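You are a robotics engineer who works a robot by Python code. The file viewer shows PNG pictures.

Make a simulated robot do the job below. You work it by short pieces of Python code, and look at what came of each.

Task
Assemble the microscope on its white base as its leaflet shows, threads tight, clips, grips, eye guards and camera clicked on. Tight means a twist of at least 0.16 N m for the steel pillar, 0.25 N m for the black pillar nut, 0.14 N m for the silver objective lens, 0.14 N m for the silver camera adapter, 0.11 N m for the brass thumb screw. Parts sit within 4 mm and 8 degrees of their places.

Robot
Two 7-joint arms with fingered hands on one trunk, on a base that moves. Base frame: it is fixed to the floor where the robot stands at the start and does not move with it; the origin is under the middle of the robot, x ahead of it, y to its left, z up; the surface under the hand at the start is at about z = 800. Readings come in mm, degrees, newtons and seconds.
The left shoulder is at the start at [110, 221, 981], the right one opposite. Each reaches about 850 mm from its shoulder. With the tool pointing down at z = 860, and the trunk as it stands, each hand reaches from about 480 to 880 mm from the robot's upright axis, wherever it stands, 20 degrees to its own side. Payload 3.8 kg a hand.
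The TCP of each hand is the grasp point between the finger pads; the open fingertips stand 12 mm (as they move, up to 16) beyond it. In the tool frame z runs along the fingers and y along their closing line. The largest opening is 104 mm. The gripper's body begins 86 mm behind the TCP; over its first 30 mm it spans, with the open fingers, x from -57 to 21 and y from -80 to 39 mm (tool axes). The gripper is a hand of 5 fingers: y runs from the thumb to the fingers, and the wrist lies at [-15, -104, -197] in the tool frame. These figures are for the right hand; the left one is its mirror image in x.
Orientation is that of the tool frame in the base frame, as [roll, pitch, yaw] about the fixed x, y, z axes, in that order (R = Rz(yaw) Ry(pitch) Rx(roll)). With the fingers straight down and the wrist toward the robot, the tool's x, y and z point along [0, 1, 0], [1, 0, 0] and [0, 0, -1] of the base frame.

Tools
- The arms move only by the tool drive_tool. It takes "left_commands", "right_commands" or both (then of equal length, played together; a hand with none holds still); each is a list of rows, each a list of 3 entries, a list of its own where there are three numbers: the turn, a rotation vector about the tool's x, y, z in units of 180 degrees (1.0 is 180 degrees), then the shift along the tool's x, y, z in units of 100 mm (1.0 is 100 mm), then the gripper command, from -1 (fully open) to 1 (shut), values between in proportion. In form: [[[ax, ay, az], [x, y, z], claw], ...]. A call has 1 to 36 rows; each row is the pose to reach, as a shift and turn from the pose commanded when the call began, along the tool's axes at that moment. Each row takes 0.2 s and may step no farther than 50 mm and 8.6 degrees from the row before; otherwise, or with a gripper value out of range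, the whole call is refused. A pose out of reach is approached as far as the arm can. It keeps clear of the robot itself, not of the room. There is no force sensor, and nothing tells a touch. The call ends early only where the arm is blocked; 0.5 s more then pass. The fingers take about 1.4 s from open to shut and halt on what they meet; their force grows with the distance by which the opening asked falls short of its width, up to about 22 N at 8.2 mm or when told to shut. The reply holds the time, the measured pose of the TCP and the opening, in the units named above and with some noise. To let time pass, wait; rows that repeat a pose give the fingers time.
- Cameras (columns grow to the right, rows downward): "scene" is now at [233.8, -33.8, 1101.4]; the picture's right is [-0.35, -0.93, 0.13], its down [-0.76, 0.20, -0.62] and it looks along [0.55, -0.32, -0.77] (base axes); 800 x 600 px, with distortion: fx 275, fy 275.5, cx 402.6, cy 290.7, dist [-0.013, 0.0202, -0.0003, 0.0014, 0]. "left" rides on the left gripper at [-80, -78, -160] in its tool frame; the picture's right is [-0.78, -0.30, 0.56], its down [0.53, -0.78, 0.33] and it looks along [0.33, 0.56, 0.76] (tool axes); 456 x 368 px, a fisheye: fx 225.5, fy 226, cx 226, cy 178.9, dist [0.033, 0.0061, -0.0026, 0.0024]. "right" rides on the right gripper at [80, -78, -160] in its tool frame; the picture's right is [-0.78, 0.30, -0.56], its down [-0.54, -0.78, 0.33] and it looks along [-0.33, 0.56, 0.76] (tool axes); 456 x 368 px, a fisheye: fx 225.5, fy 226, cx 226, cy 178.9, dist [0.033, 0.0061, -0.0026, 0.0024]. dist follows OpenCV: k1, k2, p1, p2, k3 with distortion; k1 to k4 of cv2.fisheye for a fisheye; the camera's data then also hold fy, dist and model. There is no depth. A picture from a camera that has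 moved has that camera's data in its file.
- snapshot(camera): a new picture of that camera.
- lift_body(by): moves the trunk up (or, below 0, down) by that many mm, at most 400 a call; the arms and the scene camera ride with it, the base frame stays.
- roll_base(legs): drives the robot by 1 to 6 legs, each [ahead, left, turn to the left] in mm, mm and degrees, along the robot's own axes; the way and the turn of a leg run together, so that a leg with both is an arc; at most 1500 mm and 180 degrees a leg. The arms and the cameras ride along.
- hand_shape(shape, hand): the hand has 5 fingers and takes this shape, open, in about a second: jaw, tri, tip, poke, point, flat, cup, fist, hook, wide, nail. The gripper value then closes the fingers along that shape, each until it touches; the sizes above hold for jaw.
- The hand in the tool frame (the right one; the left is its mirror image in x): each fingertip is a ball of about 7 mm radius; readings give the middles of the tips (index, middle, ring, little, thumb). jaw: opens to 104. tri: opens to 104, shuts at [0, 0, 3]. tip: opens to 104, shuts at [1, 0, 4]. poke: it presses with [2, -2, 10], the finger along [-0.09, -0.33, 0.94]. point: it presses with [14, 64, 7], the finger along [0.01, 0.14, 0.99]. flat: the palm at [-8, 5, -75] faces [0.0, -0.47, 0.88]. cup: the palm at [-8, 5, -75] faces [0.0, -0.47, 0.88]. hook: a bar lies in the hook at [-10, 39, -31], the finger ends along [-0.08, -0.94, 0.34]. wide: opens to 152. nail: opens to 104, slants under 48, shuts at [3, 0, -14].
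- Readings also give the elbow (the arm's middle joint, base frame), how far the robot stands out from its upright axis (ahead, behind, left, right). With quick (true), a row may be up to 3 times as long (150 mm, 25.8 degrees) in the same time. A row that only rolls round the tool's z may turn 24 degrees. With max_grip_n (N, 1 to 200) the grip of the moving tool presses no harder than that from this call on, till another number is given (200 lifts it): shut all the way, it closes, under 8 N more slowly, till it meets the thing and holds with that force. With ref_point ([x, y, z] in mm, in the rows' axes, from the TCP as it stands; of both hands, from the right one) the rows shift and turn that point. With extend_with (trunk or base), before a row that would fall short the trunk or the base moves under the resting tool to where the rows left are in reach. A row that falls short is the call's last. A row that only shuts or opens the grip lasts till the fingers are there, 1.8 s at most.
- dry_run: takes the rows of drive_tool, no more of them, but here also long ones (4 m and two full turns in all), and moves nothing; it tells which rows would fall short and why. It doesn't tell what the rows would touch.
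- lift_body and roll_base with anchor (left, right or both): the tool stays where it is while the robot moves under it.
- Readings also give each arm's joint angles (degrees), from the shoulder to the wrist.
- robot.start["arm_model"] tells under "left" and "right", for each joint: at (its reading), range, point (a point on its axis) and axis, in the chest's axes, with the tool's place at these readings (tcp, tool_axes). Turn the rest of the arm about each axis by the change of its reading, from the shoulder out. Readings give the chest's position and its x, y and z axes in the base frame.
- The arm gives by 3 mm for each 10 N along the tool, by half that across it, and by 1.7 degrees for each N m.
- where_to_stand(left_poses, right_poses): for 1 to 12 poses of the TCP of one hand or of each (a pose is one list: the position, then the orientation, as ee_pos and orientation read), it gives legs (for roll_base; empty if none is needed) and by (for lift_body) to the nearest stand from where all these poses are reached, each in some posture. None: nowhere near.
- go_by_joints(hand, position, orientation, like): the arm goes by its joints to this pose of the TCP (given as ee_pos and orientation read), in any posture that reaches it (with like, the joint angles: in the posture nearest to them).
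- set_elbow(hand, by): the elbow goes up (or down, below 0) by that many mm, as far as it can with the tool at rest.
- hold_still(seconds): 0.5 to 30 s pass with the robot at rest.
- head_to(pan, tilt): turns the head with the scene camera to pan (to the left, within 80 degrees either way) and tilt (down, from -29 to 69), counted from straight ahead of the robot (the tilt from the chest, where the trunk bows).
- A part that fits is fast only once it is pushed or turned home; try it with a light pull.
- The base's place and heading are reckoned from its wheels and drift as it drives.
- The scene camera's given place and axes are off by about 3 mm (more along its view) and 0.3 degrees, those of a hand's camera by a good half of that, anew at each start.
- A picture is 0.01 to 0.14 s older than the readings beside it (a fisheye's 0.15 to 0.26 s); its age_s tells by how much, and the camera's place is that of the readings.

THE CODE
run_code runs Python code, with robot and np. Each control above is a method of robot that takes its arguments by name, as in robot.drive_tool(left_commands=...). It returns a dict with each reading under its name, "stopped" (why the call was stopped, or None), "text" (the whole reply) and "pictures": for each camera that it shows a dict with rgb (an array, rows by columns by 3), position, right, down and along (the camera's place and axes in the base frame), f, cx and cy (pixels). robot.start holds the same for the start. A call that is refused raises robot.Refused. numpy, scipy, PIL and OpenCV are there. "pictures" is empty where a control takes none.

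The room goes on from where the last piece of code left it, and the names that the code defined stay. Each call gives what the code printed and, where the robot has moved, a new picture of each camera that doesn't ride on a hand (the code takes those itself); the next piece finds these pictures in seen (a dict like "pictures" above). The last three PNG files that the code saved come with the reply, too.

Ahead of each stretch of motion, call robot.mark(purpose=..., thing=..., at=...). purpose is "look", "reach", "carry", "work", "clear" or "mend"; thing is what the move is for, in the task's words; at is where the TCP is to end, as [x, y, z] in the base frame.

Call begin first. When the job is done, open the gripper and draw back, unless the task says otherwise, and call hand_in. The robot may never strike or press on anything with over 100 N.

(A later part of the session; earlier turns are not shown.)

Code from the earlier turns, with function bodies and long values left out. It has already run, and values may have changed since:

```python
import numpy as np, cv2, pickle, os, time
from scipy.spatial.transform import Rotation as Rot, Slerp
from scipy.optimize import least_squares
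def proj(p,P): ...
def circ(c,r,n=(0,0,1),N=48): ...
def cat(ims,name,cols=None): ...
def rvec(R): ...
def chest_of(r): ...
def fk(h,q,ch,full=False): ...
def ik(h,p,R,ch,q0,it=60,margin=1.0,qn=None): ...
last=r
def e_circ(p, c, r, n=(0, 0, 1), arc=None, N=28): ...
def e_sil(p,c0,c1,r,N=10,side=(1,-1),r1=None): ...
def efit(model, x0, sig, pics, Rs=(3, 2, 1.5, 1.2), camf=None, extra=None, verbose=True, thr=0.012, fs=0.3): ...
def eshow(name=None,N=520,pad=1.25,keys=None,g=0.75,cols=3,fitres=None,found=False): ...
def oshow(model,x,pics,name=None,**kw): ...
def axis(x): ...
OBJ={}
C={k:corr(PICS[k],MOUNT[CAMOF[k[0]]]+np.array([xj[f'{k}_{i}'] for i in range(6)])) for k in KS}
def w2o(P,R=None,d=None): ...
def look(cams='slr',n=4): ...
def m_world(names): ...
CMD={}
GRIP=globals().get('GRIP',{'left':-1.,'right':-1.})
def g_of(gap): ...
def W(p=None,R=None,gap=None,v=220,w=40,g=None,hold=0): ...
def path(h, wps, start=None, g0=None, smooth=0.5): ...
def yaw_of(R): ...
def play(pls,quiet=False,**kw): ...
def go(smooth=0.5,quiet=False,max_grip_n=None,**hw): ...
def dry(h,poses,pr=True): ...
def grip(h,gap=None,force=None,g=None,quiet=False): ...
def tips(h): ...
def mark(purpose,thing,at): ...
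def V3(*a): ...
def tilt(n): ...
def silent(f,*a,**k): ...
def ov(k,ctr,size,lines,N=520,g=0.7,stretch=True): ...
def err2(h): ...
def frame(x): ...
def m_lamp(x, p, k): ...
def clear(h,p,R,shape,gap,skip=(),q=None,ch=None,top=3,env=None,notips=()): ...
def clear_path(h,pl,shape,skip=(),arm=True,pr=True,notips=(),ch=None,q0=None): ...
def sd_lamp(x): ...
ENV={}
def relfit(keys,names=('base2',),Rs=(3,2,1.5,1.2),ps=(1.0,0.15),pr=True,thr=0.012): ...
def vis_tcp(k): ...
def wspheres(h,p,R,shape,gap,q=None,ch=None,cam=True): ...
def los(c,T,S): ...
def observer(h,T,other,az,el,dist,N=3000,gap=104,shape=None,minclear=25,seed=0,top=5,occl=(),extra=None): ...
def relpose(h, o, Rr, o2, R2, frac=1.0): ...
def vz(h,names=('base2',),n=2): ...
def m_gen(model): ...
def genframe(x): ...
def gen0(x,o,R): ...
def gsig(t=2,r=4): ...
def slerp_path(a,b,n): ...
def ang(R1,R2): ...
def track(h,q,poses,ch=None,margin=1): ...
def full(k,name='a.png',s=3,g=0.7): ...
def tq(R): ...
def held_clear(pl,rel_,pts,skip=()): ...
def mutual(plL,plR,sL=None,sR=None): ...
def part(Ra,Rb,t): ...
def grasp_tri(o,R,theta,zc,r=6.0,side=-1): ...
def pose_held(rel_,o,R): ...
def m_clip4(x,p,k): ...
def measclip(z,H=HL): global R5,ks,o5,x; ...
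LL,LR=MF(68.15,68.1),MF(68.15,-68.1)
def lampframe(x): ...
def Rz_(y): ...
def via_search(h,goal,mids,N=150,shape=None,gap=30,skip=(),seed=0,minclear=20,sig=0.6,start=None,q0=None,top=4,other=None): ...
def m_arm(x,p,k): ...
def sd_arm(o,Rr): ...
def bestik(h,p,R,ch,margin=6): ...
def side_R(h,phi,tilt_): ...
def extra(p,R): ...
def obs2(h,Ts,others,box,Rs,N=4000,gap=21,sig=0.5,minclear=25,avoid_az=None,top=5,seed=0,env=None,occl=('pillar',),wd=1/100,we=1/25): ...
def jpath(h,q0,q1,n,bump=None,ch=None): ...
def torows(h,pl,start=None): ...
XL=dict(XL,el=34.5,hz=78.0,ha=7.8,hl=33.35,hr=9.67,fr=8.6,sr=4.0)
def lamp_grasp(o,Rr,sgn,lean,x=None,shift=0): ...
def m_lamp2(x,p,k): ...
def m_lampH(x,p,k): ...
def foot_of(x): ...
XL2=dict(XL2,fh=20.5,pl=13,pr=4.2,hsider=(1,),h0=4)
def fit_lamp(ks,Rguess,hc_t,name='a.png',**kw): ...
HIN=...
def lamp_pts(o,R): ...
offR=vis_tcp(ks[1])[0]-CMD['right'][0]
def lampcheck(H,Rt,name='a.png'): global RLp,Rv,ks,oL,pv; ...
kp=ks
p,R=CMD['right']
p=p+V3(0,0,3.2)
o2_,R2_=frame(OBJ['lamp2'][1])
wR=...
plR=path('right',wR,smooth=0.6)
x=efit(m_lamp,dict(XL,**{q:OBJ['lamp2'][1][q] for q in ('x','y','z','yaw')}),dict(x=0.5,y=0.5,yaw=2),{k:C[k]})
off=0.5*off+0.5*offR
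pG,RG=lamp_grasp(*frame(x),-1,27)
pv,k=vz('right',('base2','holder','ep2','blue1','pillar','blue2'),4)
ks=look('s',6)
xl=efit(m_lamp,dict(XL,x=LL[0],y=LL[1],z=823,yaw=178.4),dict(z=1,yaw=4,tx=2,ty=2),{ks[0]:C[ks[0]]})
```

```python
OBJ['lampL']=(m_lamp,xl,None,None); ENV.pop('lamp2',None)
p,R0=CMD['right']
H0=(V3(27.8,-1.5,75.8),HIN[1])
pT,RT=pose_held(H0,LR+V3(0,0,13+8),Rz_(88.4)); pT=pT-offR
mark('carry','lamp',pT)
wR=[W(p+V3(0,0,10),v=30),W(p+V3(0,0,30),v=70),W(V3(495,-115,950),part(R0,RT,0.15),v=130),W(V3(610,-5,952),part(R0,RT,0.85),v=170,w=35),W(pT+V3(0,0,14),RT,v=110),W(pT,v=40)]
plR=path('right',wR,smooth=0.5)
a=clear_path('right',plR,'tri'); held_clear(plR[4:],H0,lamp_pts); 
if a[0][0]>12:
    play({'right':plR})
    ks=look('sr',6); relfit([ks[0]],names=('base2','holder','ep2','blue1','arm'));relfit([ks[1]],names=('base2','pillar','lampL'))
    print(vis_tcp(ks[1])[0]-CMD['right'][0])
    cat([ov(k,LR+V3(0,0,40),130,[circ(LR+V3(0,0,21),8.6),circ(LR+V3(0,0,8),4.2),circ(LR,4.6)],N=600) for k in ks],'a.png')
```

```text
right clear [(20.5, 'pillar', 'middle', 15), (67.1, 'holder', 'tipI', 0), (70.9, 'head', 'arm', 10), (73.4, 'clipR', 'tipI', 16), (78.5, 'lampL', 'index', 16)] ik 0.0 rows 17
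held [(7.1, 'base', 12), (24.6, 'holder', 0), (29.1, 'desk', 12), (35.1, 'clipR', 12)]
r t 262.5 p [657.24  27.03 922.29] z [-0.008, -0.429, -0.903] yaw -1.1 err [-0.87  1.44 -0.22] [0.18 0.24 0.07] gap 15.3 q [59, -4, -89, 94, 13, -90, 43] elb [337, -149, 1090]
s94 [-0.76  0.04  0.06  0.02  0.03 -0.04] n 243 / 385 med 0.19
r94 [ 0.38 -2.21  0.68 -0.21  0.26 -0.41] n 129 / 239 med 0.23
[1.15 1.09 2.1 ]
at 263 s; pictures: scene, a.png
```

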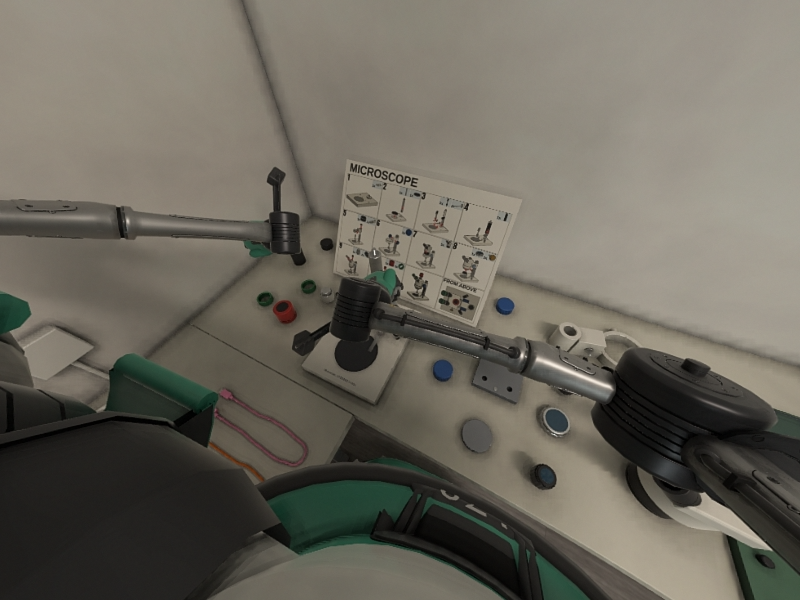

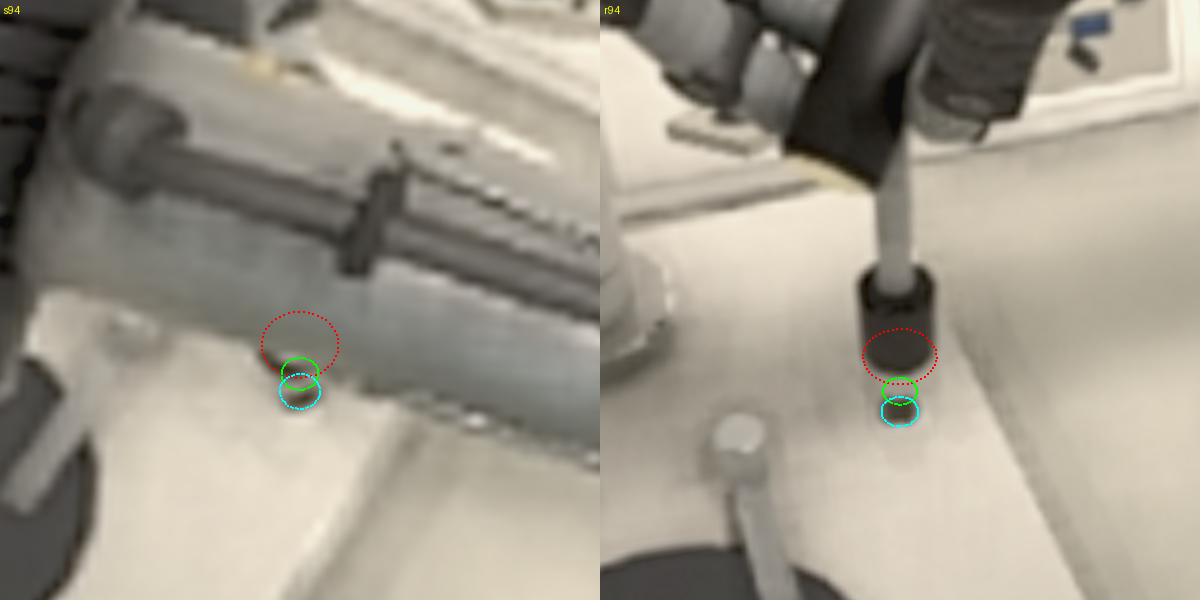

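```python
kr=ks[1]
for nm in (('base2',),('base2','pillar'),('base2','pillar','blue1','blue2','holder')):
    relfit([kr],names=nm); print(vis_tcp(kr)[0]-CMD['right'][0],np.degrees(rvec(vis_tcp(kr)[1]@CMD['right'][1].T)))
print(err2('right')[1:],tips('right')[[0,1,4]])
pv,Rv=vis_tcp(kr)
oL,RLp,HIN3=fit_lamp([kr],Rv@HIN[1],V3(0.9,-1.6,2.0),hsider=(1,),pinr=1,name='b.png'); print(oL-RLp[:,2]*13-LR)
oshow(m_world(('base2','pillar')),{}, {kr:C[kr]},'a.png',N=800)
```

```text
r94 [ 1.24 -0.34  1.17 -0.06  0.07  0.04] n 81 / 112 med 0.12
[ 0.4  -0.06  1.65] [0.18 0.18 0.05]
r94 [ 1.24 -0.34  1.17 -0.06  0.07  0.04] n 81 / 180 med 0.12
[ 0.4  -0.06  1.65] [0.18 0.18 0.05]
r94 [ 0.63 -2.11  0.63 -0.3   0.26 -0.26] n 162 / 312 med 0.21
[0.84 0.84 2.28] [-0.21  0.37  0.  ]
((array([-0.75,  1.26,  1.06]), array([0.23, 0.22, 0.13])), (array([-0.87, -0.03,  0.52]), array([0.13, 0.16, 0.09]))) [[  8.1  13.8   4.1]
 [ -9.1  13.    3.8]
 [  0.6 -15.6   2. ]]
dx=0.39±0.27 dy=1.05±0.39 dz=-0.53±0.37 a=-1.05±0.16 b=0.84±0.23 c=-1.78±0.72
   {'r94': (54, 55, 0.14)}
foot [655.6   17.99 844.28] {'tx': np.float64(1.2311415912202033), 'ty': np.float64(1.2338764690227166)} yaw 86.63471533271978 in tool [27.36 -3.01 76.2 ] [ 2.08 -1.23  2.02]
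[ 0.57 -1.61  9.52]
at 263 s; pictures: b.png, a.png
```

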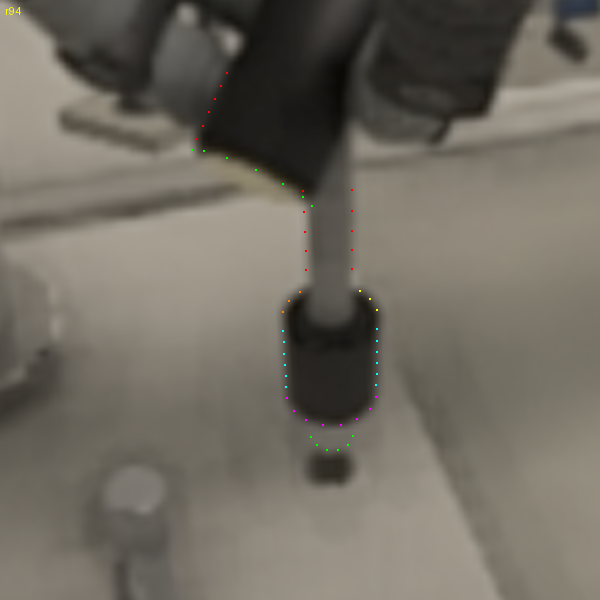

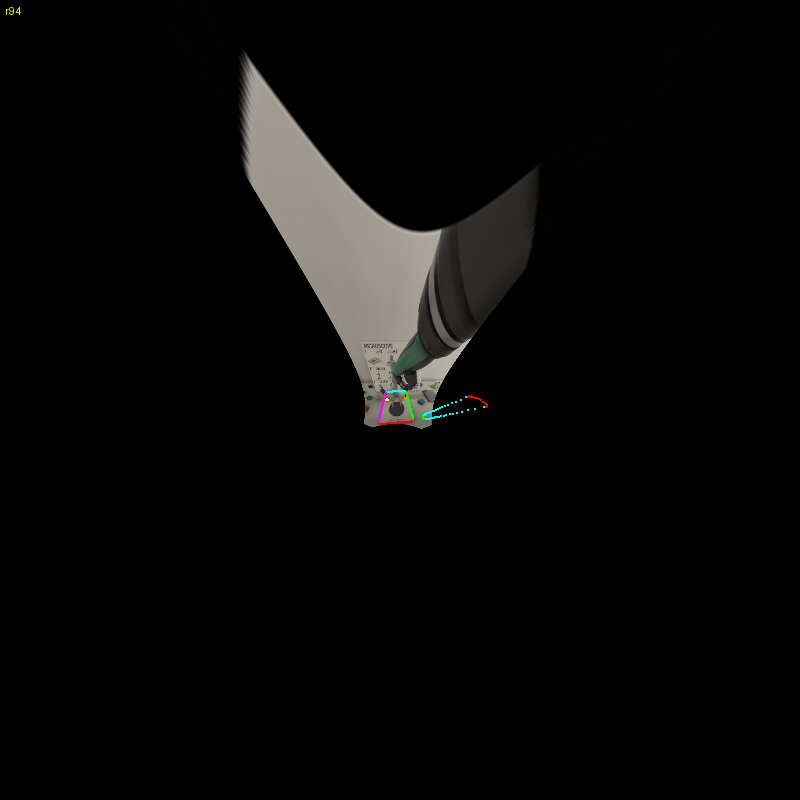

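```python
def m_pil(x,p,k):
    n=axis(x); c=V3(x['x'],x['y'],x['z'])
    return [e_sil(p,c+n*x['h0'],c+n*x['h1'],x['r'],N=14),e_circ(p,c+n*x['H'],x['r']*0.97,n,arc='far' if p['position'][2]>1010 else 'near',N=10)]
relfit(['r82'],names=('base2','holder','ep2','blue1','blue2'),pr=False);relfit(['r85','l65','r69','l69'],names=('base2',),pr=False)
xp=efit(m_pil,dict(x=740.4,y=28.5,z=832,h0=25,h1=168,H=176,r=12.5,tx=0,ty=0),dict(x=0.5,y=0.5,H=2,r=0.3,tx=0.3,ty=0.3),{k:C[k] for k in ('s81','s93','r82','r85','l65','r69','s57')})
eshow('a.png',N=380,cols=4)
for nm in ('plate','clip1','clip2','lamp1','lamp2'): OBJ.pop(nm,None)
OBJ['pillar']=(m_pil,xp,None,None)
for nm in (('base2',),('base2','pillar'),('base2','pillar','blue1','blue2','holder')):
    relfit([kr],names=nm); print(vis_tcp(kr)[0]-CMD['right'][0],np.degrees(rvec(vis_tcp(kr)[1]@CMD['right'][1].T)))
    pv,Rv=vis_tcp(kr); oL,RLp,HIN3=silent(fit_lamp,[kr],Rv@HIN[1],V3(0.9,-1.6,2.0),hsider=(1,),pinr=1,name=None); print('  pin',oL-RLp[:,2]*13-LR)
```

```text
x=740.13±0.12 y=28.21±0.15 H=177.92±0.17 r=12.41±0.04 tx=0.17±0.06 ty=0.07±0.08
   {'s81': (27, 33, 0.31), 's93': (33, 33, 0.29), 'r82': (31, 33, 0.19), 'r85': (32, 33, 0.21), 'l65': (32, 33, 0.16), 'r69': (17, 33, 0.08), 's57': (33, 33, 0.18)}
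r94 [ 1.24 -0.34  1.17 -0.06  0.07  0.04] n 81 / 112 med 0.12
[ 0.4  -0.06  1.65] [0.18 0.18 0.05]
  pin [ 0.44 -1.89  8.82]
r94 [ 1.11 -1.88  0.94 -0.21  0.12 -0.29] n 96 / 145 med 0.16
[1.09 0.65 2.09] [-0.08  0.43  0.1 ]
  pin [ 0.73 -1.6   9.32]
r94 [ 0.69 -2.37  0.67 -0.32  0.24 -0.32] n 183 / 277 med 0.21
[1.   0.94 2.28] [-0.22  0.43  0.01]
  pin [ 0.64 -1.54  9.53]
at 263 s; pictures: a.png
```

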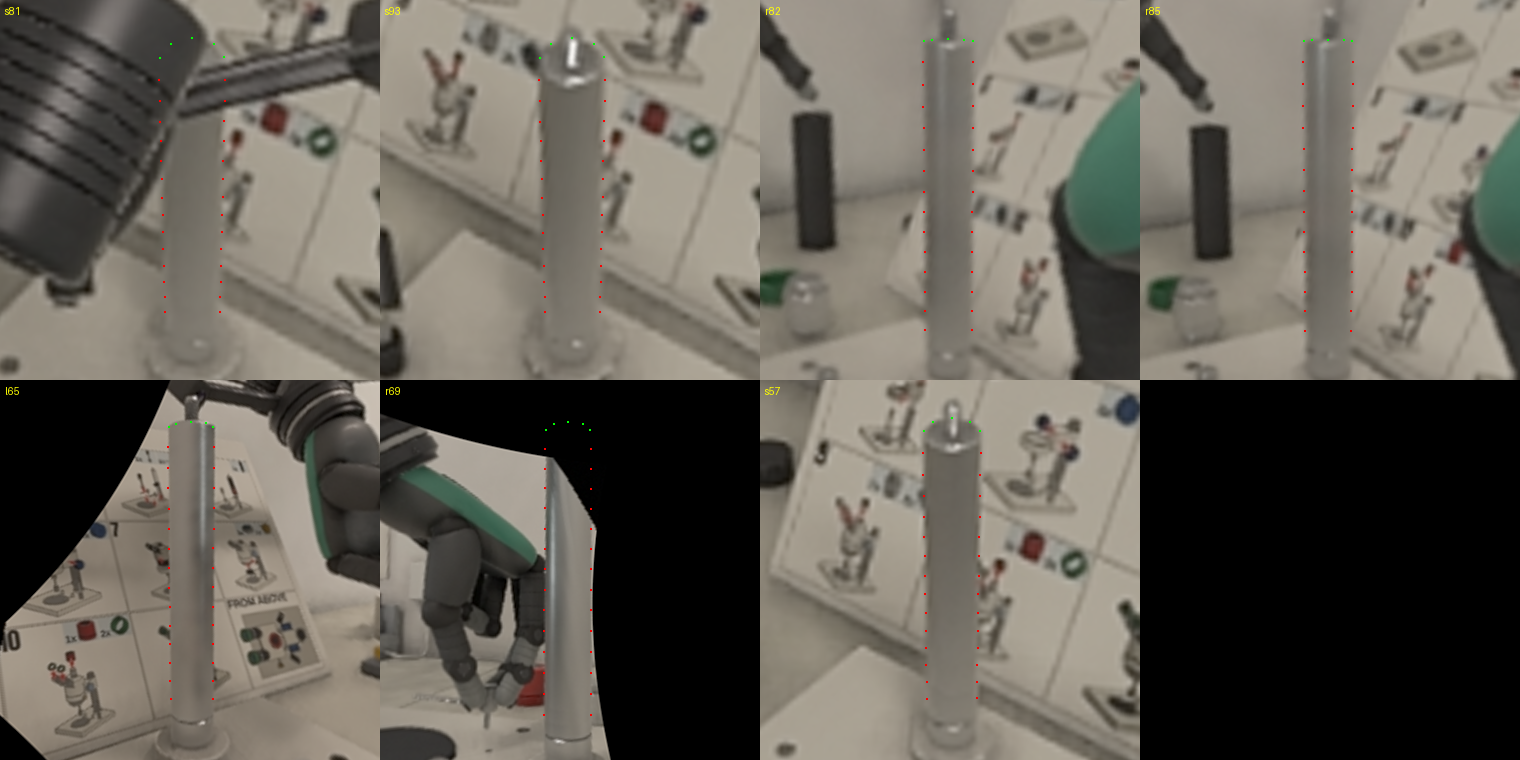

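```python
off0=pv-CMD['right'][0]
oT=oL+V3(-0.25,0.35,0.3)
p,R=relpose('right',oT,RLp,LR+V3(0,0,13+2.5),Rz_(88.4),frac=0.8)
pl=path('right',[W(p,R,v=20,w=10)],smooth=0.1)
play({'right':pl+[(p-V3(0,0,d),R,1) for d in (1.8,3.6,5.6,8)]})
def lampcheck(H,name='a.png'):
    global kr,oL,RLp,pv,Rv
    kr=look('r',6)[0]; relfit([kr],names=('base2','pillar','blue1','blue2','holder'),pr=False)
    pv,Rv=vis_tcp(kr); print('give',pv-CMD['right'][0]-off0,tips('right')[[0,1,4]].tolist())
    oL,RLp,_=fit_lamp([kr],Rv@HIN3[1],V3(1.5,-1.4,2.0),hsider=(1,),pinr=0,name=None)
    print('foot-H',oL-H); ov(kr,H+V3(0,0,10),50,[circ(H,8.6,N=36),circ(H,4.6,N=20)],N=450).save(name)
lampcheck(LR)
```

```text
r t 264.4 p [656.06  24.13 907.89] z [0.025, -0.415, -0.91] yaw 0.3 err [ 0.17 -1.04  0.55] [ 0.04 -0.2   0.03] gap 11.5 q [58, -2, -90, 95, 11, -87, 44] elb [329, -151, 1087]
give [-0.67 -0.68 -2.11] [[7.6, 10.2, 2.8], [-8.9, 8.0, 1.7], [-0.9, -7.4, -0.6]]
dx=0.22±0.46 dy=0.59±0.42 dz=-0.42±0.46 a=-0.68±0.32 b=0.43±0.63 c=-0.77±1.18
   {'r95': (16, 49, 0.17)}
foot [654.22  17.83 826.73] {'tx': np.float64(0.34382977614469207), 'ty': np.float64(0.6784475025899622)} yaw 87.05234781455604 in tool [26.61 -3.67 76.59] [ 2.21 -1.19  2.14]
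foot-H [-0.53 -1.49  4.96]
at 264 s; pictures: scene, a.png
```

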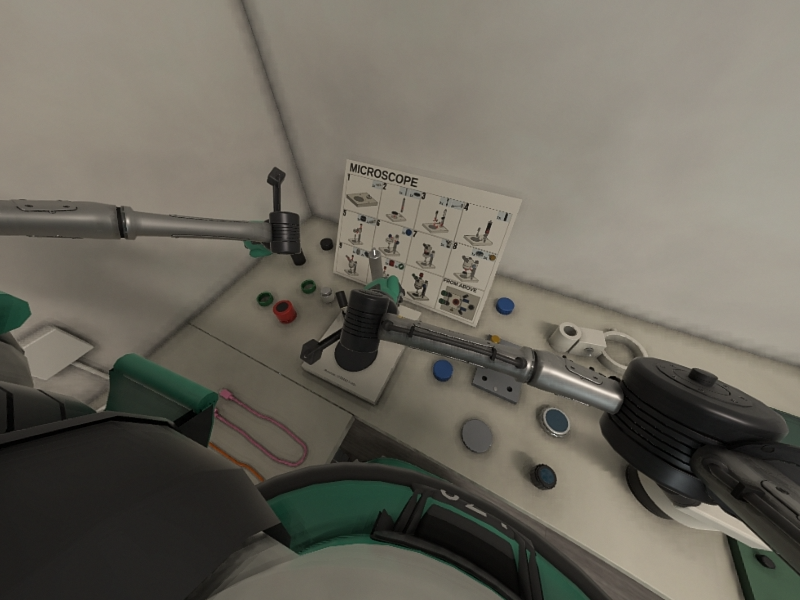

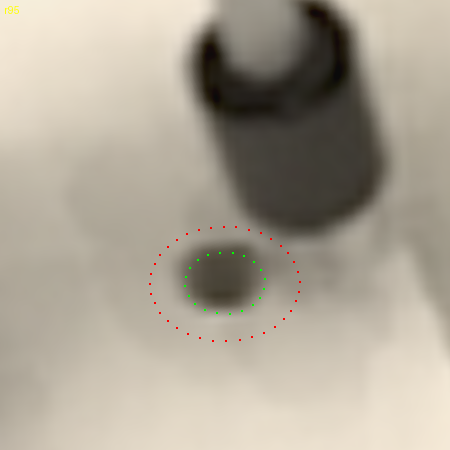

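```python
ks=look('slr',6); relfit([ks[2]],names=('base2','pillar','blue1','blue2','holder'),pr=False); relfit([ks[0]],names=('base2','holder','ep2','blue1','arm'),pr=False)
cat([ov(k,LR+V3(0,0,50),150,[circ(LR,4.6,N=20)],N=750) for k in (ks[2],ks[0])],'a.png'); full(ks[2],'b.png',2)
```

```text
at 264 s; pictures: a.png, b.png
```

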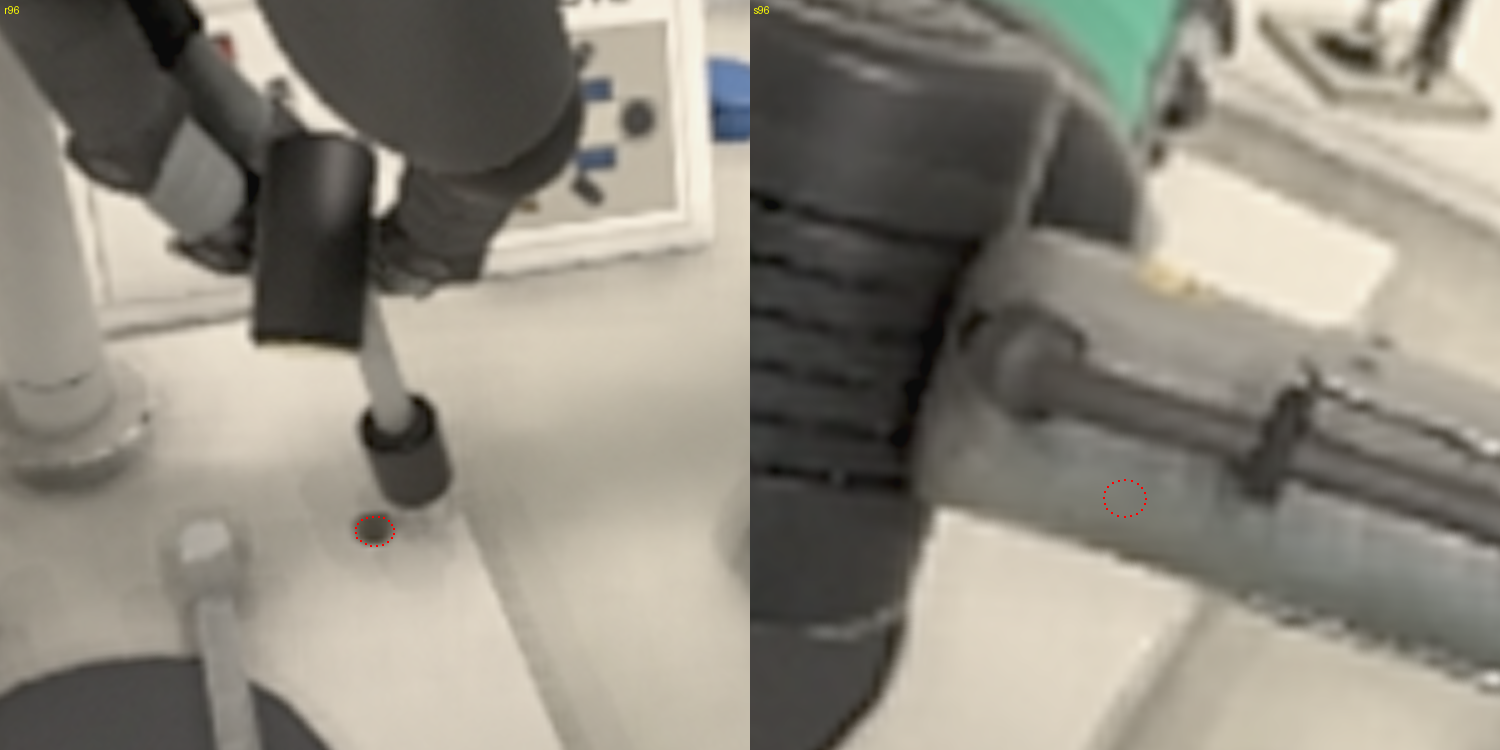

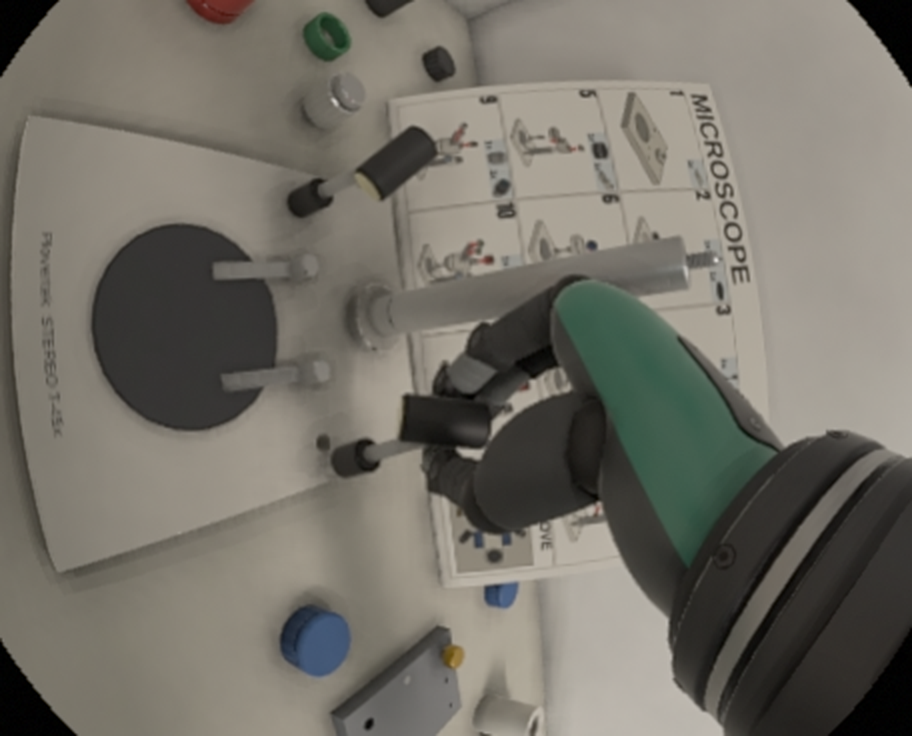

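```python
kr=ks[2]; pv,Rv=vis_tcp(kr); q=ov.q[kr]
# hand-picked points: foot bottom centre, foot top centre, head front centre, head back centre
pts={'f0':(416,478),'f1':(397,424),'hf':(308,338),'hb':(323,152)}
def res(v):
    R=Rot.from_rotvec(v[3:]).as_matrix()@Rz_(88.4); o=LR+v[:3]; d=R@V3(np.cos(0.602),0,-np.sin(0.602)); hc=o+R@V3(7.8,0,78)
    P=np.array([o,o+R[:,2]*20.5,hc+d*16.7,hc-d*16.7]); r=(proj(q,P)-np.array(list(pts.values()))).ravel()/4
    c=Rv.T@(o-pv); n=Rv.T@R[:,2]; s=c+n*(2-c[2])/n[2]
    return np.r_[r,(s[:2]-[-0.4,2.5])/2.5]
v=least_squares(res,[-5,-10,15,0,0,0]).x; R_=Rot.from_rotvec(v[3:]).as_matrix()@Rz_(88.4); o_=LR+v[:3]; print(v[:3],tilt(R_[:,2]),res(v).round(1))
def m_lamp3(x,p,k):
    x=dict(x,x=-x['ha'],y=0,z=-x['hz']); E=m_lamp2(x,p,k); o,Rr=frame(x); a,b,n=Rr.T; el=np.radians(x['el']); d=a*np.cos(el)-n*np.sin(el)
    if x.get('back'+k[0],0): E.append(e_circ(p,-d*x['hl']/2,x['hr'],d,arc=x.get('backarc','far'),N=14))
    return E
g_lamp3=m_gen(m_lamp3)
x=gen0(dict(XL2,hsider=(1,-1),h0=-14,pinr=0,backr=1),o_+R_@V3(7.8,0,78),R_)
x=efit(g_lamp3,x,gsig(3,4),{kr:C[kr]},Rs=(3,2,1.5,1.2),thr=0.008); oL,RLp=foot_of(x); eshow('a.png',N=700)
print('pin',oL-RLp[:,2]*13-LR,tilt(RLp[:,2]),np.degrees(np.arctan2(RLp[1,0],RLp[0,0])),'hc tool',Rv.T@(genframe(x)[0]-pv),'foot tool',Rv.T@(oL-pv),Rv.T@RLp[:,2])
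c=Rv.T@(oL-pv); n=Rv.T@RLp[:,2]; print('stem at tips',c+n*(2-c[2])/n[2])
```

```text
[-7.15 -6.71 15.56] {'tx': np.float64(9.734058019722427), 'ty': np.float64(10.216525436620884)} [ 0.   0.3 -0.  -0.5  0.  -0.   0.1  0.1  0.3  0.2]
dx=-0.46±0.51 dy=1.29±0.77 dz=1.05±0.73 a=-0.43±0.21 b=-0.25±0.26 c=-0.10±0.50
   {'r96': (56, 62, 0.11)}
pin [-9.42 -8.32  4.12] {'tx': np.float64(9.510810110397516), 'ty': np.float64(10.62352972206459)} 104.43924183301888 hc tool [ 6.45  2.08 -8.99] foot tool [ 17.59 -10.21  67.62] [-0.24  0.18 -0.95]
stem at tips [1.39 2.34 2.  ]
at 264 s; pictures: a.png
```

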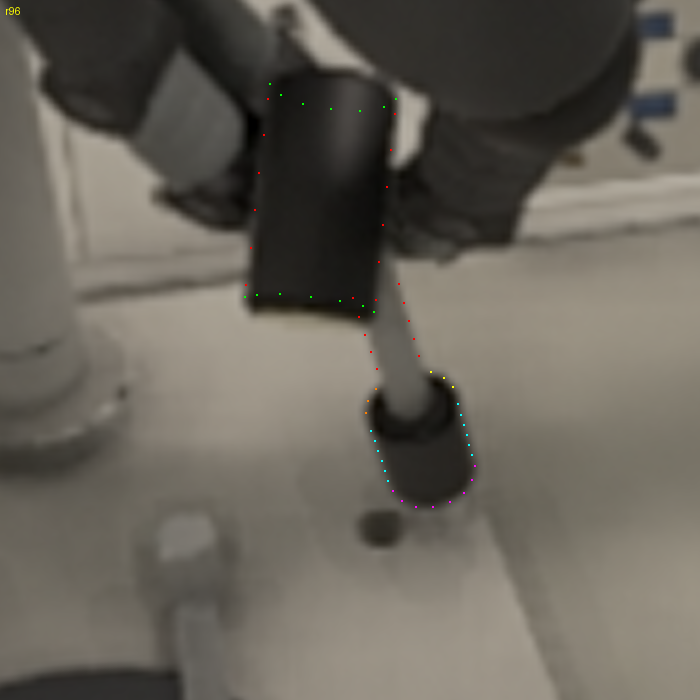

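```python
pts={'f0':(416,478),'f1':(397,424),'hf':(308,345),'hb':(322,160)}
v=least_squares(res,[-5,-10,15,0,0,0]).x; R_=Rot.from_rotvec(v[3:]).as_matrix()@Rz_(88.4); o_=LR+v[:3]; print(v[:3],tilt(R_[:,2]),res(v).round(1))
x=gen0(dict(XL2,hsider=(1,-1),h0=-14,pinr=0,backr=1,backarc='near'),o_+R_@V3(7.8,0,78),R_)
x=efit(g_lamp3,x,gsig(3,4),{kr:C[kr]},Rs=(4,3,2,1.5,1.2),thr=0.008); oL,RLp=foot_of(x); eshow('a.png',N=700)
print('pin',oL-RLp[:,2]*13-LR,tilt(RLp[:,2]),np.degrees(np.arctan2(RLp[1,0],RLp[0,0])),'hc tool',Rv.T@(genframe(x)[0]-pv),'foot tool',Rv.T@(oL-pv),Rv.T@RLp[:,2])
c=Rv.T@(oL-pv); n=Rv.T@RLp[:,2]; print('stem at tips',c+n*(2-c[2])/n[2])
```

```text
[-6.51 -8.06 14.19] {'tx': np.float64(9.423220713461918), 'ty': np.float64(11.21679135448489)} [ 0.   0.2 -0.  -0.2  0.   0.1  0.1 -0.   0.4  0.4]
dx=-2.31±0.35 dy=4.28±0.53 dz=2.89±0.48 a=-1.65±0.15 b=-1.55±0.19 c=-1.52±0.46
   {'r96': (59, 62, 0.12)}
pin [-9.26 -8.47  4.93] {'tx': np.float64(8.243224879860817), 'ty': np.float64(12.596800923770713)} 102.91503822856788 hc tool [  9.05   0.41 -10.39] foot tool [ 17.54 -10.32  66.79] [-0.2   0.16 -0.97]
stem at tips [3.9 0.4 2. ]
at 264 s; pictures: a.png
```

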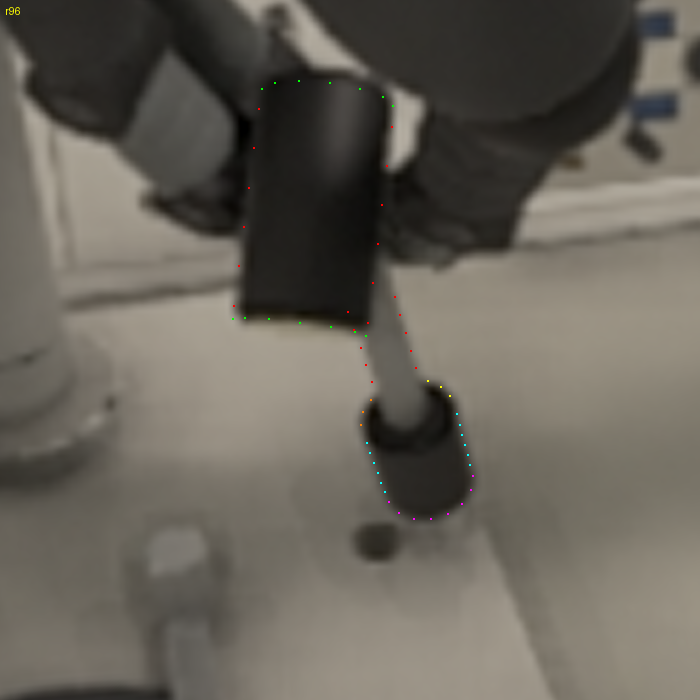

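```python
HIN4=(Rv.T@(oL-pv),Rv.T@RLp); offR2=pv-CMD['right'][0]
pT,RT=pose_held(HIN4,LR+V3(0,0,13+9),Rz_(88.4)); print(pT,RT[:,2],yaw_of(RT),ang(RT,CMD['right'][1]),offR2)
q0=np.array(last['right_joint angles']); q,e=track('right',q0,slerp_path(CMD['right'],(pT,RT),4)); print(q.round(),e,clear('right',pT,RT,'tri',4,q=q))
cs=C[ks[0]]['position']; print(cs)
S=wspheres('right',pT,RT,'tri',4,q=q); print([round(los(cs,LR+V3(0,0,z),S),1) for z in (0,20,40)])
for d in (15,30,-15,-30):
    q1=q.copy(); q1[0]+=d; q1[2]-=d; q1,e=ik('right',*w2o(pT,RT),chest_of(last),q1); S=wspheres('right',pT,RT,'tri',4,q=q1)
    print(d,q1.round(),round(e,1),fk('right',q1,chest_of(last),True)[2][3].round(),[round(los(cs,LR+V3(0,0,z),S),1) for z in (0,20,40)])
```

```text
[653.08  16.24 913.51] [ 0.1  -0.24 -0.97] -14.655034775468694 20.226943834737064 [0.34 0.26 0.17]
[ 52.   2. -86. 100.   4. -87.  60.] 0.00025668076337121993 [(36.9, 'pillar', 'middle'), (70.7, 'clipR', 'tipI'), (71.4, 'head', 'arm')]
[ 351.74  112.38 1376.77]
[-17.2, -20.5, -22.7]
15 [ 61.   2. -93. 100.  11. -86.  68.] 0.1 [ 321. -178. 1097.] [-17.2, -20.5, -22.7]
30 [ 69.   1. -99. 100.  17. -84.  75.] 0.0 [ 337. -188. 1131.] [-17.2, -20.5, -22.7]
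-15 [ 44.   1. -80. 100.  -3. -87.  52.] 0.0 [ 287. -139. 1036.] [-17.2, -20.5, -22.7]
-30 [ 37.  -1. -74. 100.  -9. -86.  45.] 0.0 [ 273. -114. 1014.] [-17.2, -20.5, -22.7]
at 264 s; pictures: none, as the robot has not moved
```

```python
oth=wspheres('right',pT,RT,'tri',4,q=q)
obs=observer('left',LR+V3(0,0,12),oth,(20,75),(12,40),(230,400),N=9000,gap=60,occl=('pillar','lampL','clipL','clipR'),top=8,minclear=28)
for o_ in obs: print(round(ang(o_[2],CMD['left'][1])),end=' ')
```

```text
0 8.41 [897. 122. 905.] z [ 0.85 -0.53 -0.04] y [-0.41 -0.61 -0.67] uv [63. 77.] az el d [ 60.  12. 335.] (28.3, 'adapter', 'index')
1 8.66 [745. 195. 882.] z [-0.87 -0.3  -0.39] y [ 0.    0.79 -0.61] uv [377. 284.] az el d [ 24.  19. 312.] (31.7, 'cam', 'index')
2 8.66 [857. 139. 913.] z [ 0.7  -0.71 -0.  ] y [-0.5  -0.49 -0.71] uv [110. 116.] az el d [ 61.  13. 364.] (30.4, 'lampL', 'little')
3 8.72 [835. 195. 940.] z [ 0.69 -0.63  0.35] y [-0.03 -0.51 -0.86] uv [ 83. 164.] az el d [ 70.  13. 395.] (40.2, 'cam', 'index')
4 8.8 [759. 210. 898.] z [-0.81 -0.2  -0.55] y [ 0.11  0.88 -0.47] uv [379. 315.] az el d [ 24.  24. 326.] (43.2, 'cam', 'index')
5 8.81 [732. 197. 868.] z [-0.53 -0.57 -0.63] y [-0.31  0.82 -0.48] uv [301. 314.] az el d [ 39.  21. 342.] (32.4, 'base', 'tipM')
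6 8.82 [890.  90. 897.] z [ 0.82 -0.5  -0.3 ] y [-0.55 -0.51 -0.66] uv [86. 58.] az el d [ 57.  20. 313.] (30.0, 'leaflet', 'tipM')
7 8.82 [851. 155. 939.] z [ 0.66 -0.74  0.15] y [-0.21 -0.37 -0.91] uv [ 93. 160.] az el d [ 63.  18. 387.] (39.6, 'lampL', 'little')
136 108 129 121 99 92 132 115
at 264 s; pictures: none, as the robot has not moved
```

```python
pO,RO=obs[4][1],obs[4][2]; pL0,RL0=CMD['left']
plL=path('left',[W(V3(860,212,945),part(RL0,RO,0.5),v=150,w=40),W(pO,RO,v=150,w=40)])
a=clear_path('left',plL,'tri')
pTc=pT-offR2
p0,R0=CMD['right']
# lift a little, then turn about the lamp
wR=[W(p0+V3(0,0,6),v=15),W(pTc,RT,v=20,w=12)]
plR=path('right',wR); clear_path('right',plR,'tri')
print([ (p+R@(HIN4[0]-HIN4[1][:,2]*13)-LR).round().tolist() for p,R,g in plR])
mutual(plL,plR); dry('left',plL)
```

```text
left clear [(42.6, 'cam', 'index', 13), (45.7, 'lampL', 'tipT', 14), (51.9, 'sleeve', 'tipI', 0), (63.7, 'leaflet', 'cam', 14), (65.3, 'desk', 'tipI', 14)] ik 0.0 rows 15
right clear [(23.5, 'pillar', 'middle', 0), (60.1, 'clipR', 'tipI', 0), (71.0, 'head', 'arm', 12), (72.4, 'base', 'tipI', 0), (73.7, 'lampL', 'index', 0)] ik 0.1 rows 13
[[-9.0, -9.0, 5.0], [-9.0, -9.0, 7.0], [-9.0, -9.0, 9.0], [-9.0, -8.0, 10.0], [-8.0, -7.0, 10.0], [-7.0, -6.0, 10.0], [-6.0, -5.0, 9.0], [-5.0, -4.0, 9.0], [-4.0, -3.0, 9.0], [-3.0, -2.0, 9.0], [-1.0, -1.0, 9.0], [-1.0, -0.0, 9.0], [-0.0, -0.0, 9.0]]
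mutual (127.2, 0, (np.int64(90), np.int64(59)))
left dry: every row is in reach
at 264 s; pictures: scene
```

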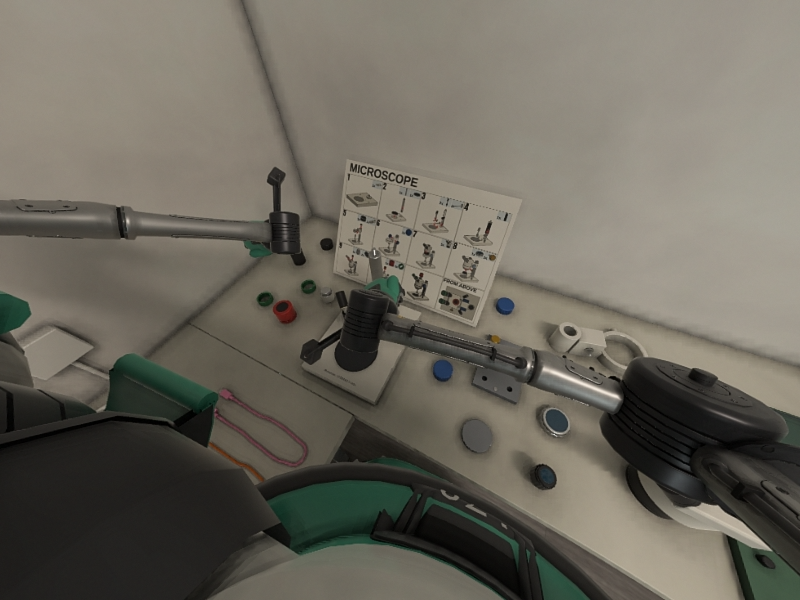

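```python
mark('mend','lamp',pTc)
play({'left':plL,'right':plR})
ks=look('lr',6); relfit(ks,names=('base2','pillar','blue1','blue2','holder')); print(tips('right')[[0,1,4]])
cat([ov(k,LR+V3(0,0,50),150,[circ(LR,4.6,N=20),circ(LR+V3(0,0,22),8.6,N=20)],N=750) for k in ks],'a.png')
```

```text
l t 267.8 p [759.47 209.88 896.59] z [-0.809, -0.195, -0.554] yaw 82.7 err [ 0.12  0.21 -1.52] [-0.1 -0.  -0.2] gap 59.9 q [89, 64, -117, 77, -69, 101, -74] elb [711, 381, 1230]
r t 267.8 p [652.8   17.11 914.59] z [0.101, -0.24, -0.965] yaw -14.6 err [0.06 1.13 1.26] [-0.09 -0.08  0.01] gap 2.5 q [53, 2, -86, 100, 4, -87, 60] elb [304, -162, 1064]
l97 [-0.53  1.3  -1.21  0.08  0.29 -0.18] n 110 / 277 med 0.21
r97 [-0.5  -1.18  0.28 -0.12  0.04  0.  ] n 178 / 277 med 0.18
[[ 8.8  7.5  3.9]
 [-9.1  3.1  3.2]
 [-0.3 -9.2  2.6]]
at 268 s; pictures: scene, a.png
```

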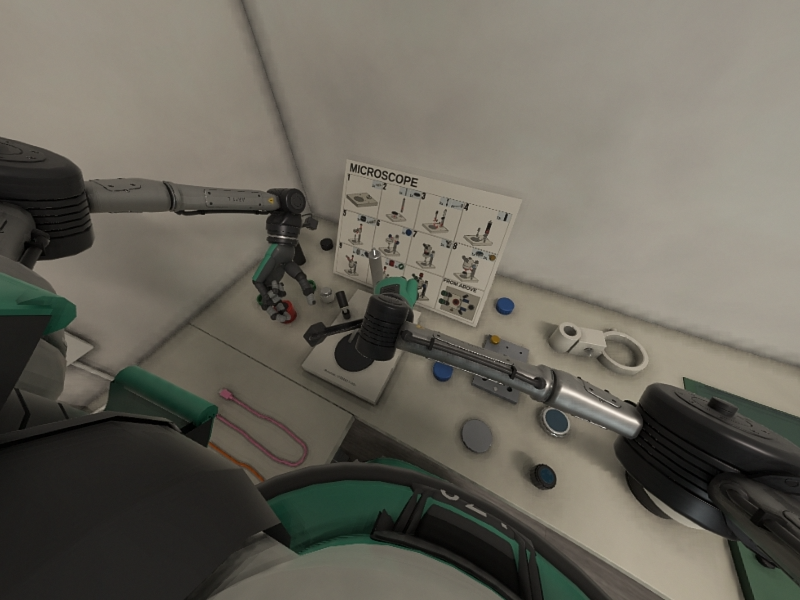

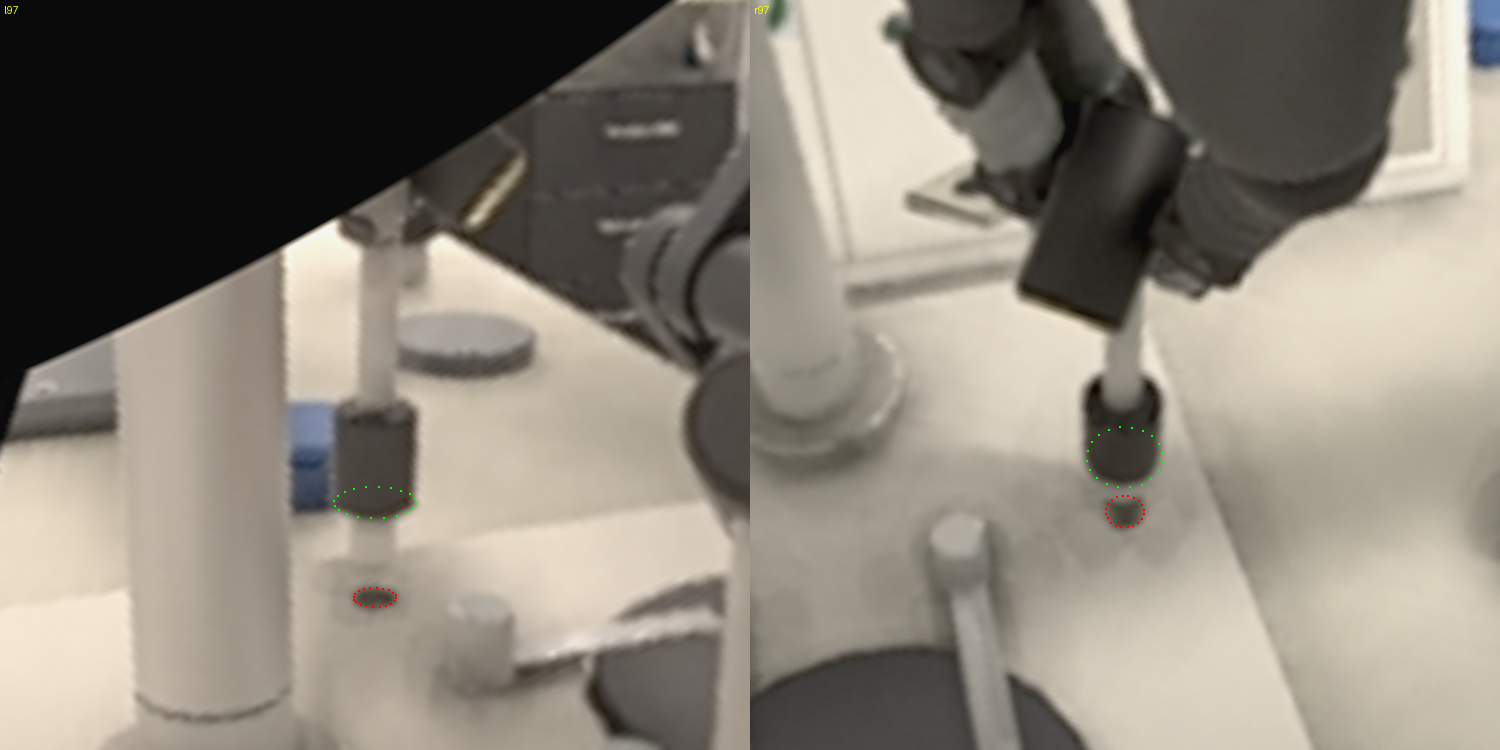

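```python
def m_hole(x,p,k): return [e_circ(p,V3(x['x'],x['y'],x['z']),x['r'],axis(x),N=20)]
def lamp2view(z,name='a.png',hole=True):
    global oL,RLp,HH
    if hole:
        xh=efit(m_hole,dict(x=LR[0],y=LR[1],z=LR[2],r=4.5),dict(x=1,y=1,z=1,r=0.4),{k:C[k] for k in ks},Rs=(2,1.2,1)); HH=V3(xh['x'],xh['y'],xh['z']); print('hole',HH-LR)
    x=gen0(dict(XL2,hsider=(1,-1),h0=-12,pinr=0,backr=1,backarc='near',headl=0,ftopl=0),LR+V3(0,0,z)+Rz_(88.4)@V3(7.8,0,78),Rz_(88.4))
    x=efit(g_lamp3,x,gsig(2,3),{k:C[k] for k in ks},Rs=(3,2,1.5,1.2),thr=0.008); oL,RLp=foot_of(x); eshow(name,N=600)
    print('pin',oL-RLp[:,2]*13-HH,tilt(RLp[:,2]),np.degrees(np.arctan2(RLp[1,0],RLp[0,0])))
lamp2view(22)
ov(ks[0],LR+V3(0,0,14),44,[circ(oL-RLp[:,2]*d,4.2,N=24) for d in (0,13)]+[circ(HH,4.5,N=24)],N=600).save('b.png')
```

```text
x=654.94±0.14 y=19.18±0.15 z=821.79±0.13 r=4.83±0.10
   {'l97': (20, 20, 0.13), 'r97': (18, 20, 0.15)}
hole [ 0.19 -0.13  0.02]
dx=-0.97±0.12 dy=1.21±0.16 dz=0.15±0.13 a=-0.84±0.15 b=-0.72±0.15 c=5.65±0.50
   {'l97': (30, 30, 0.12), 'r97': (59, 62, 0.18)}
pin [0.82 0.09 9.27] {'tx': np.float64(-0.7626101028692606), 'ty': np.float64(0.8007308544082725)} 94.04441342409753
at 268 s; pictures: a.png, b.png
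```

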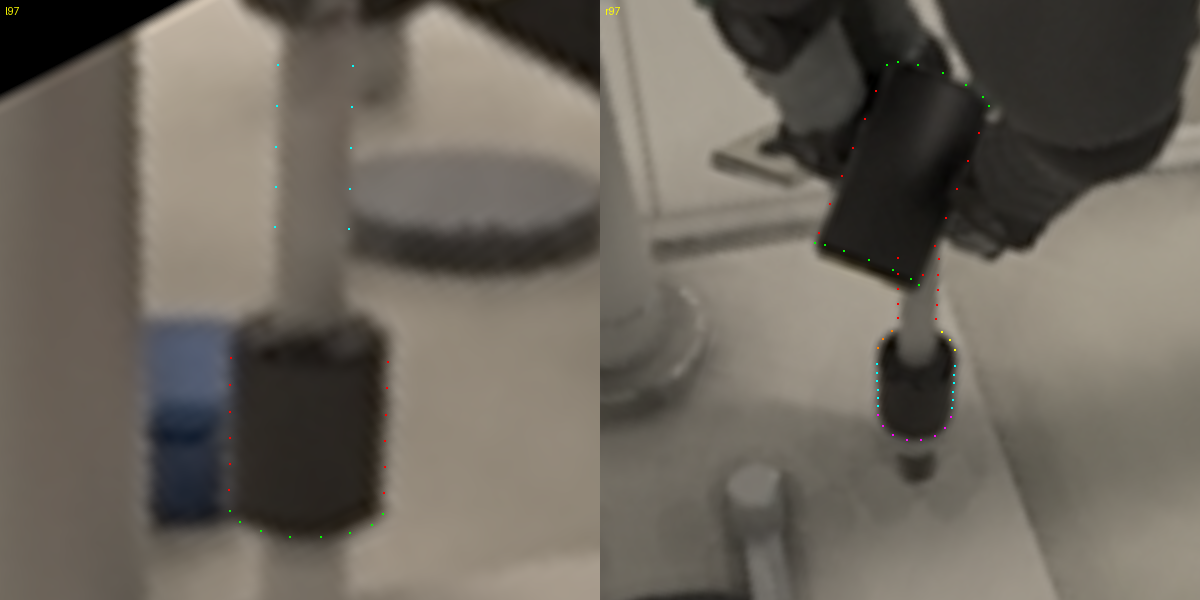

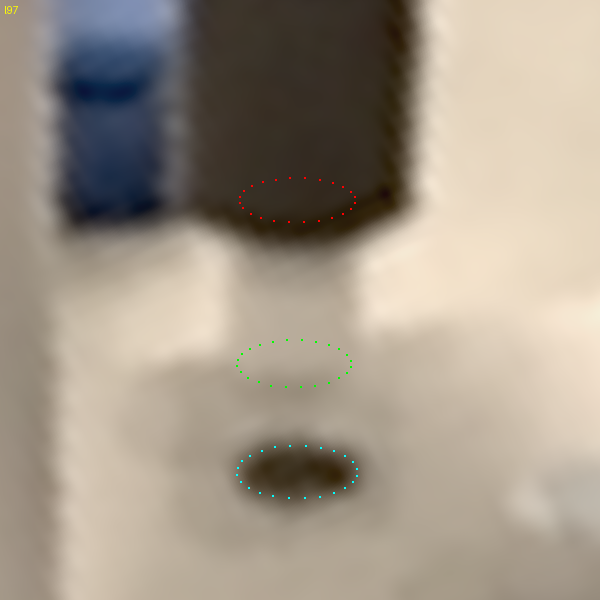

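```python
p,R=relpose('right',oL,RLp,HH+V3(0,0,13+2.5),Rz_(88.4))
go(right=[W(p,R,v=15,w=8)],smooth=0.3)
ks=look('lr',6); relfit(ks,names=('base2','pillar','blue1','blue2','holder'),pr=False); print(tips('right')[[0,1,4]])
HH0=HH.copy()
xh=efit(m_hole,dict(x=HH0[0],y=HH0[1],z=HH0[2],r=4.8),dict(x=0.3,y=0.3,z=0.3),{ks[0]:C[ks[0]]},Rs=(1.2,1)); print(V3(xh['x'],xh['y'],xh['z'])-HH0)
lamp2view(15.5,hole=False,name=None)
cat([ov(k,LR+V3(0,0,10),36,[circ(oL-RLp[:,2]*d,4.6,N=24) for d in (0,13)]+[circ(HH,4.8,N=24)],N=500) for k in ks],'a.png')
```

```text
r t 269.3 p [651.9   16.1  906.99] z [0.067, -0.236, -0.97] yaw -20.2 err [-0.68  1.15  0.45] [-0.17 -0.12  0.18] gap 2.5 q [51, 0, -86, 98, 3, -90, 63] elb [306, -150, 1060]
[[ 8.8  7.5  3.9]
 [-9.1  3.1  3.2]
 [-0.3 -9.2  2.6]]
x=655.05±0.26 y=19.02±0.18 z=821.72±0.17
   {'l98': (20, 20, 0.1)}
[ 0.11 -0.17 -0.07]
dx=0.11±0.11 dy=0.22±0.18 dz=-0.05±0.14 a=-0.45±0.17 b=0.02±0.14 c=0.43±0.56
   {'l98': (30, 30, 0.12), 'r98': (57, 62, 0.15)}
pin [-0.06 -0.37  2.49] {'tx': np.float64(0.02248704060645566), 'ty': np.float64(0.4545307625165157)} 88.83376159959083
at 269 s; pictures: scene, a.png
```

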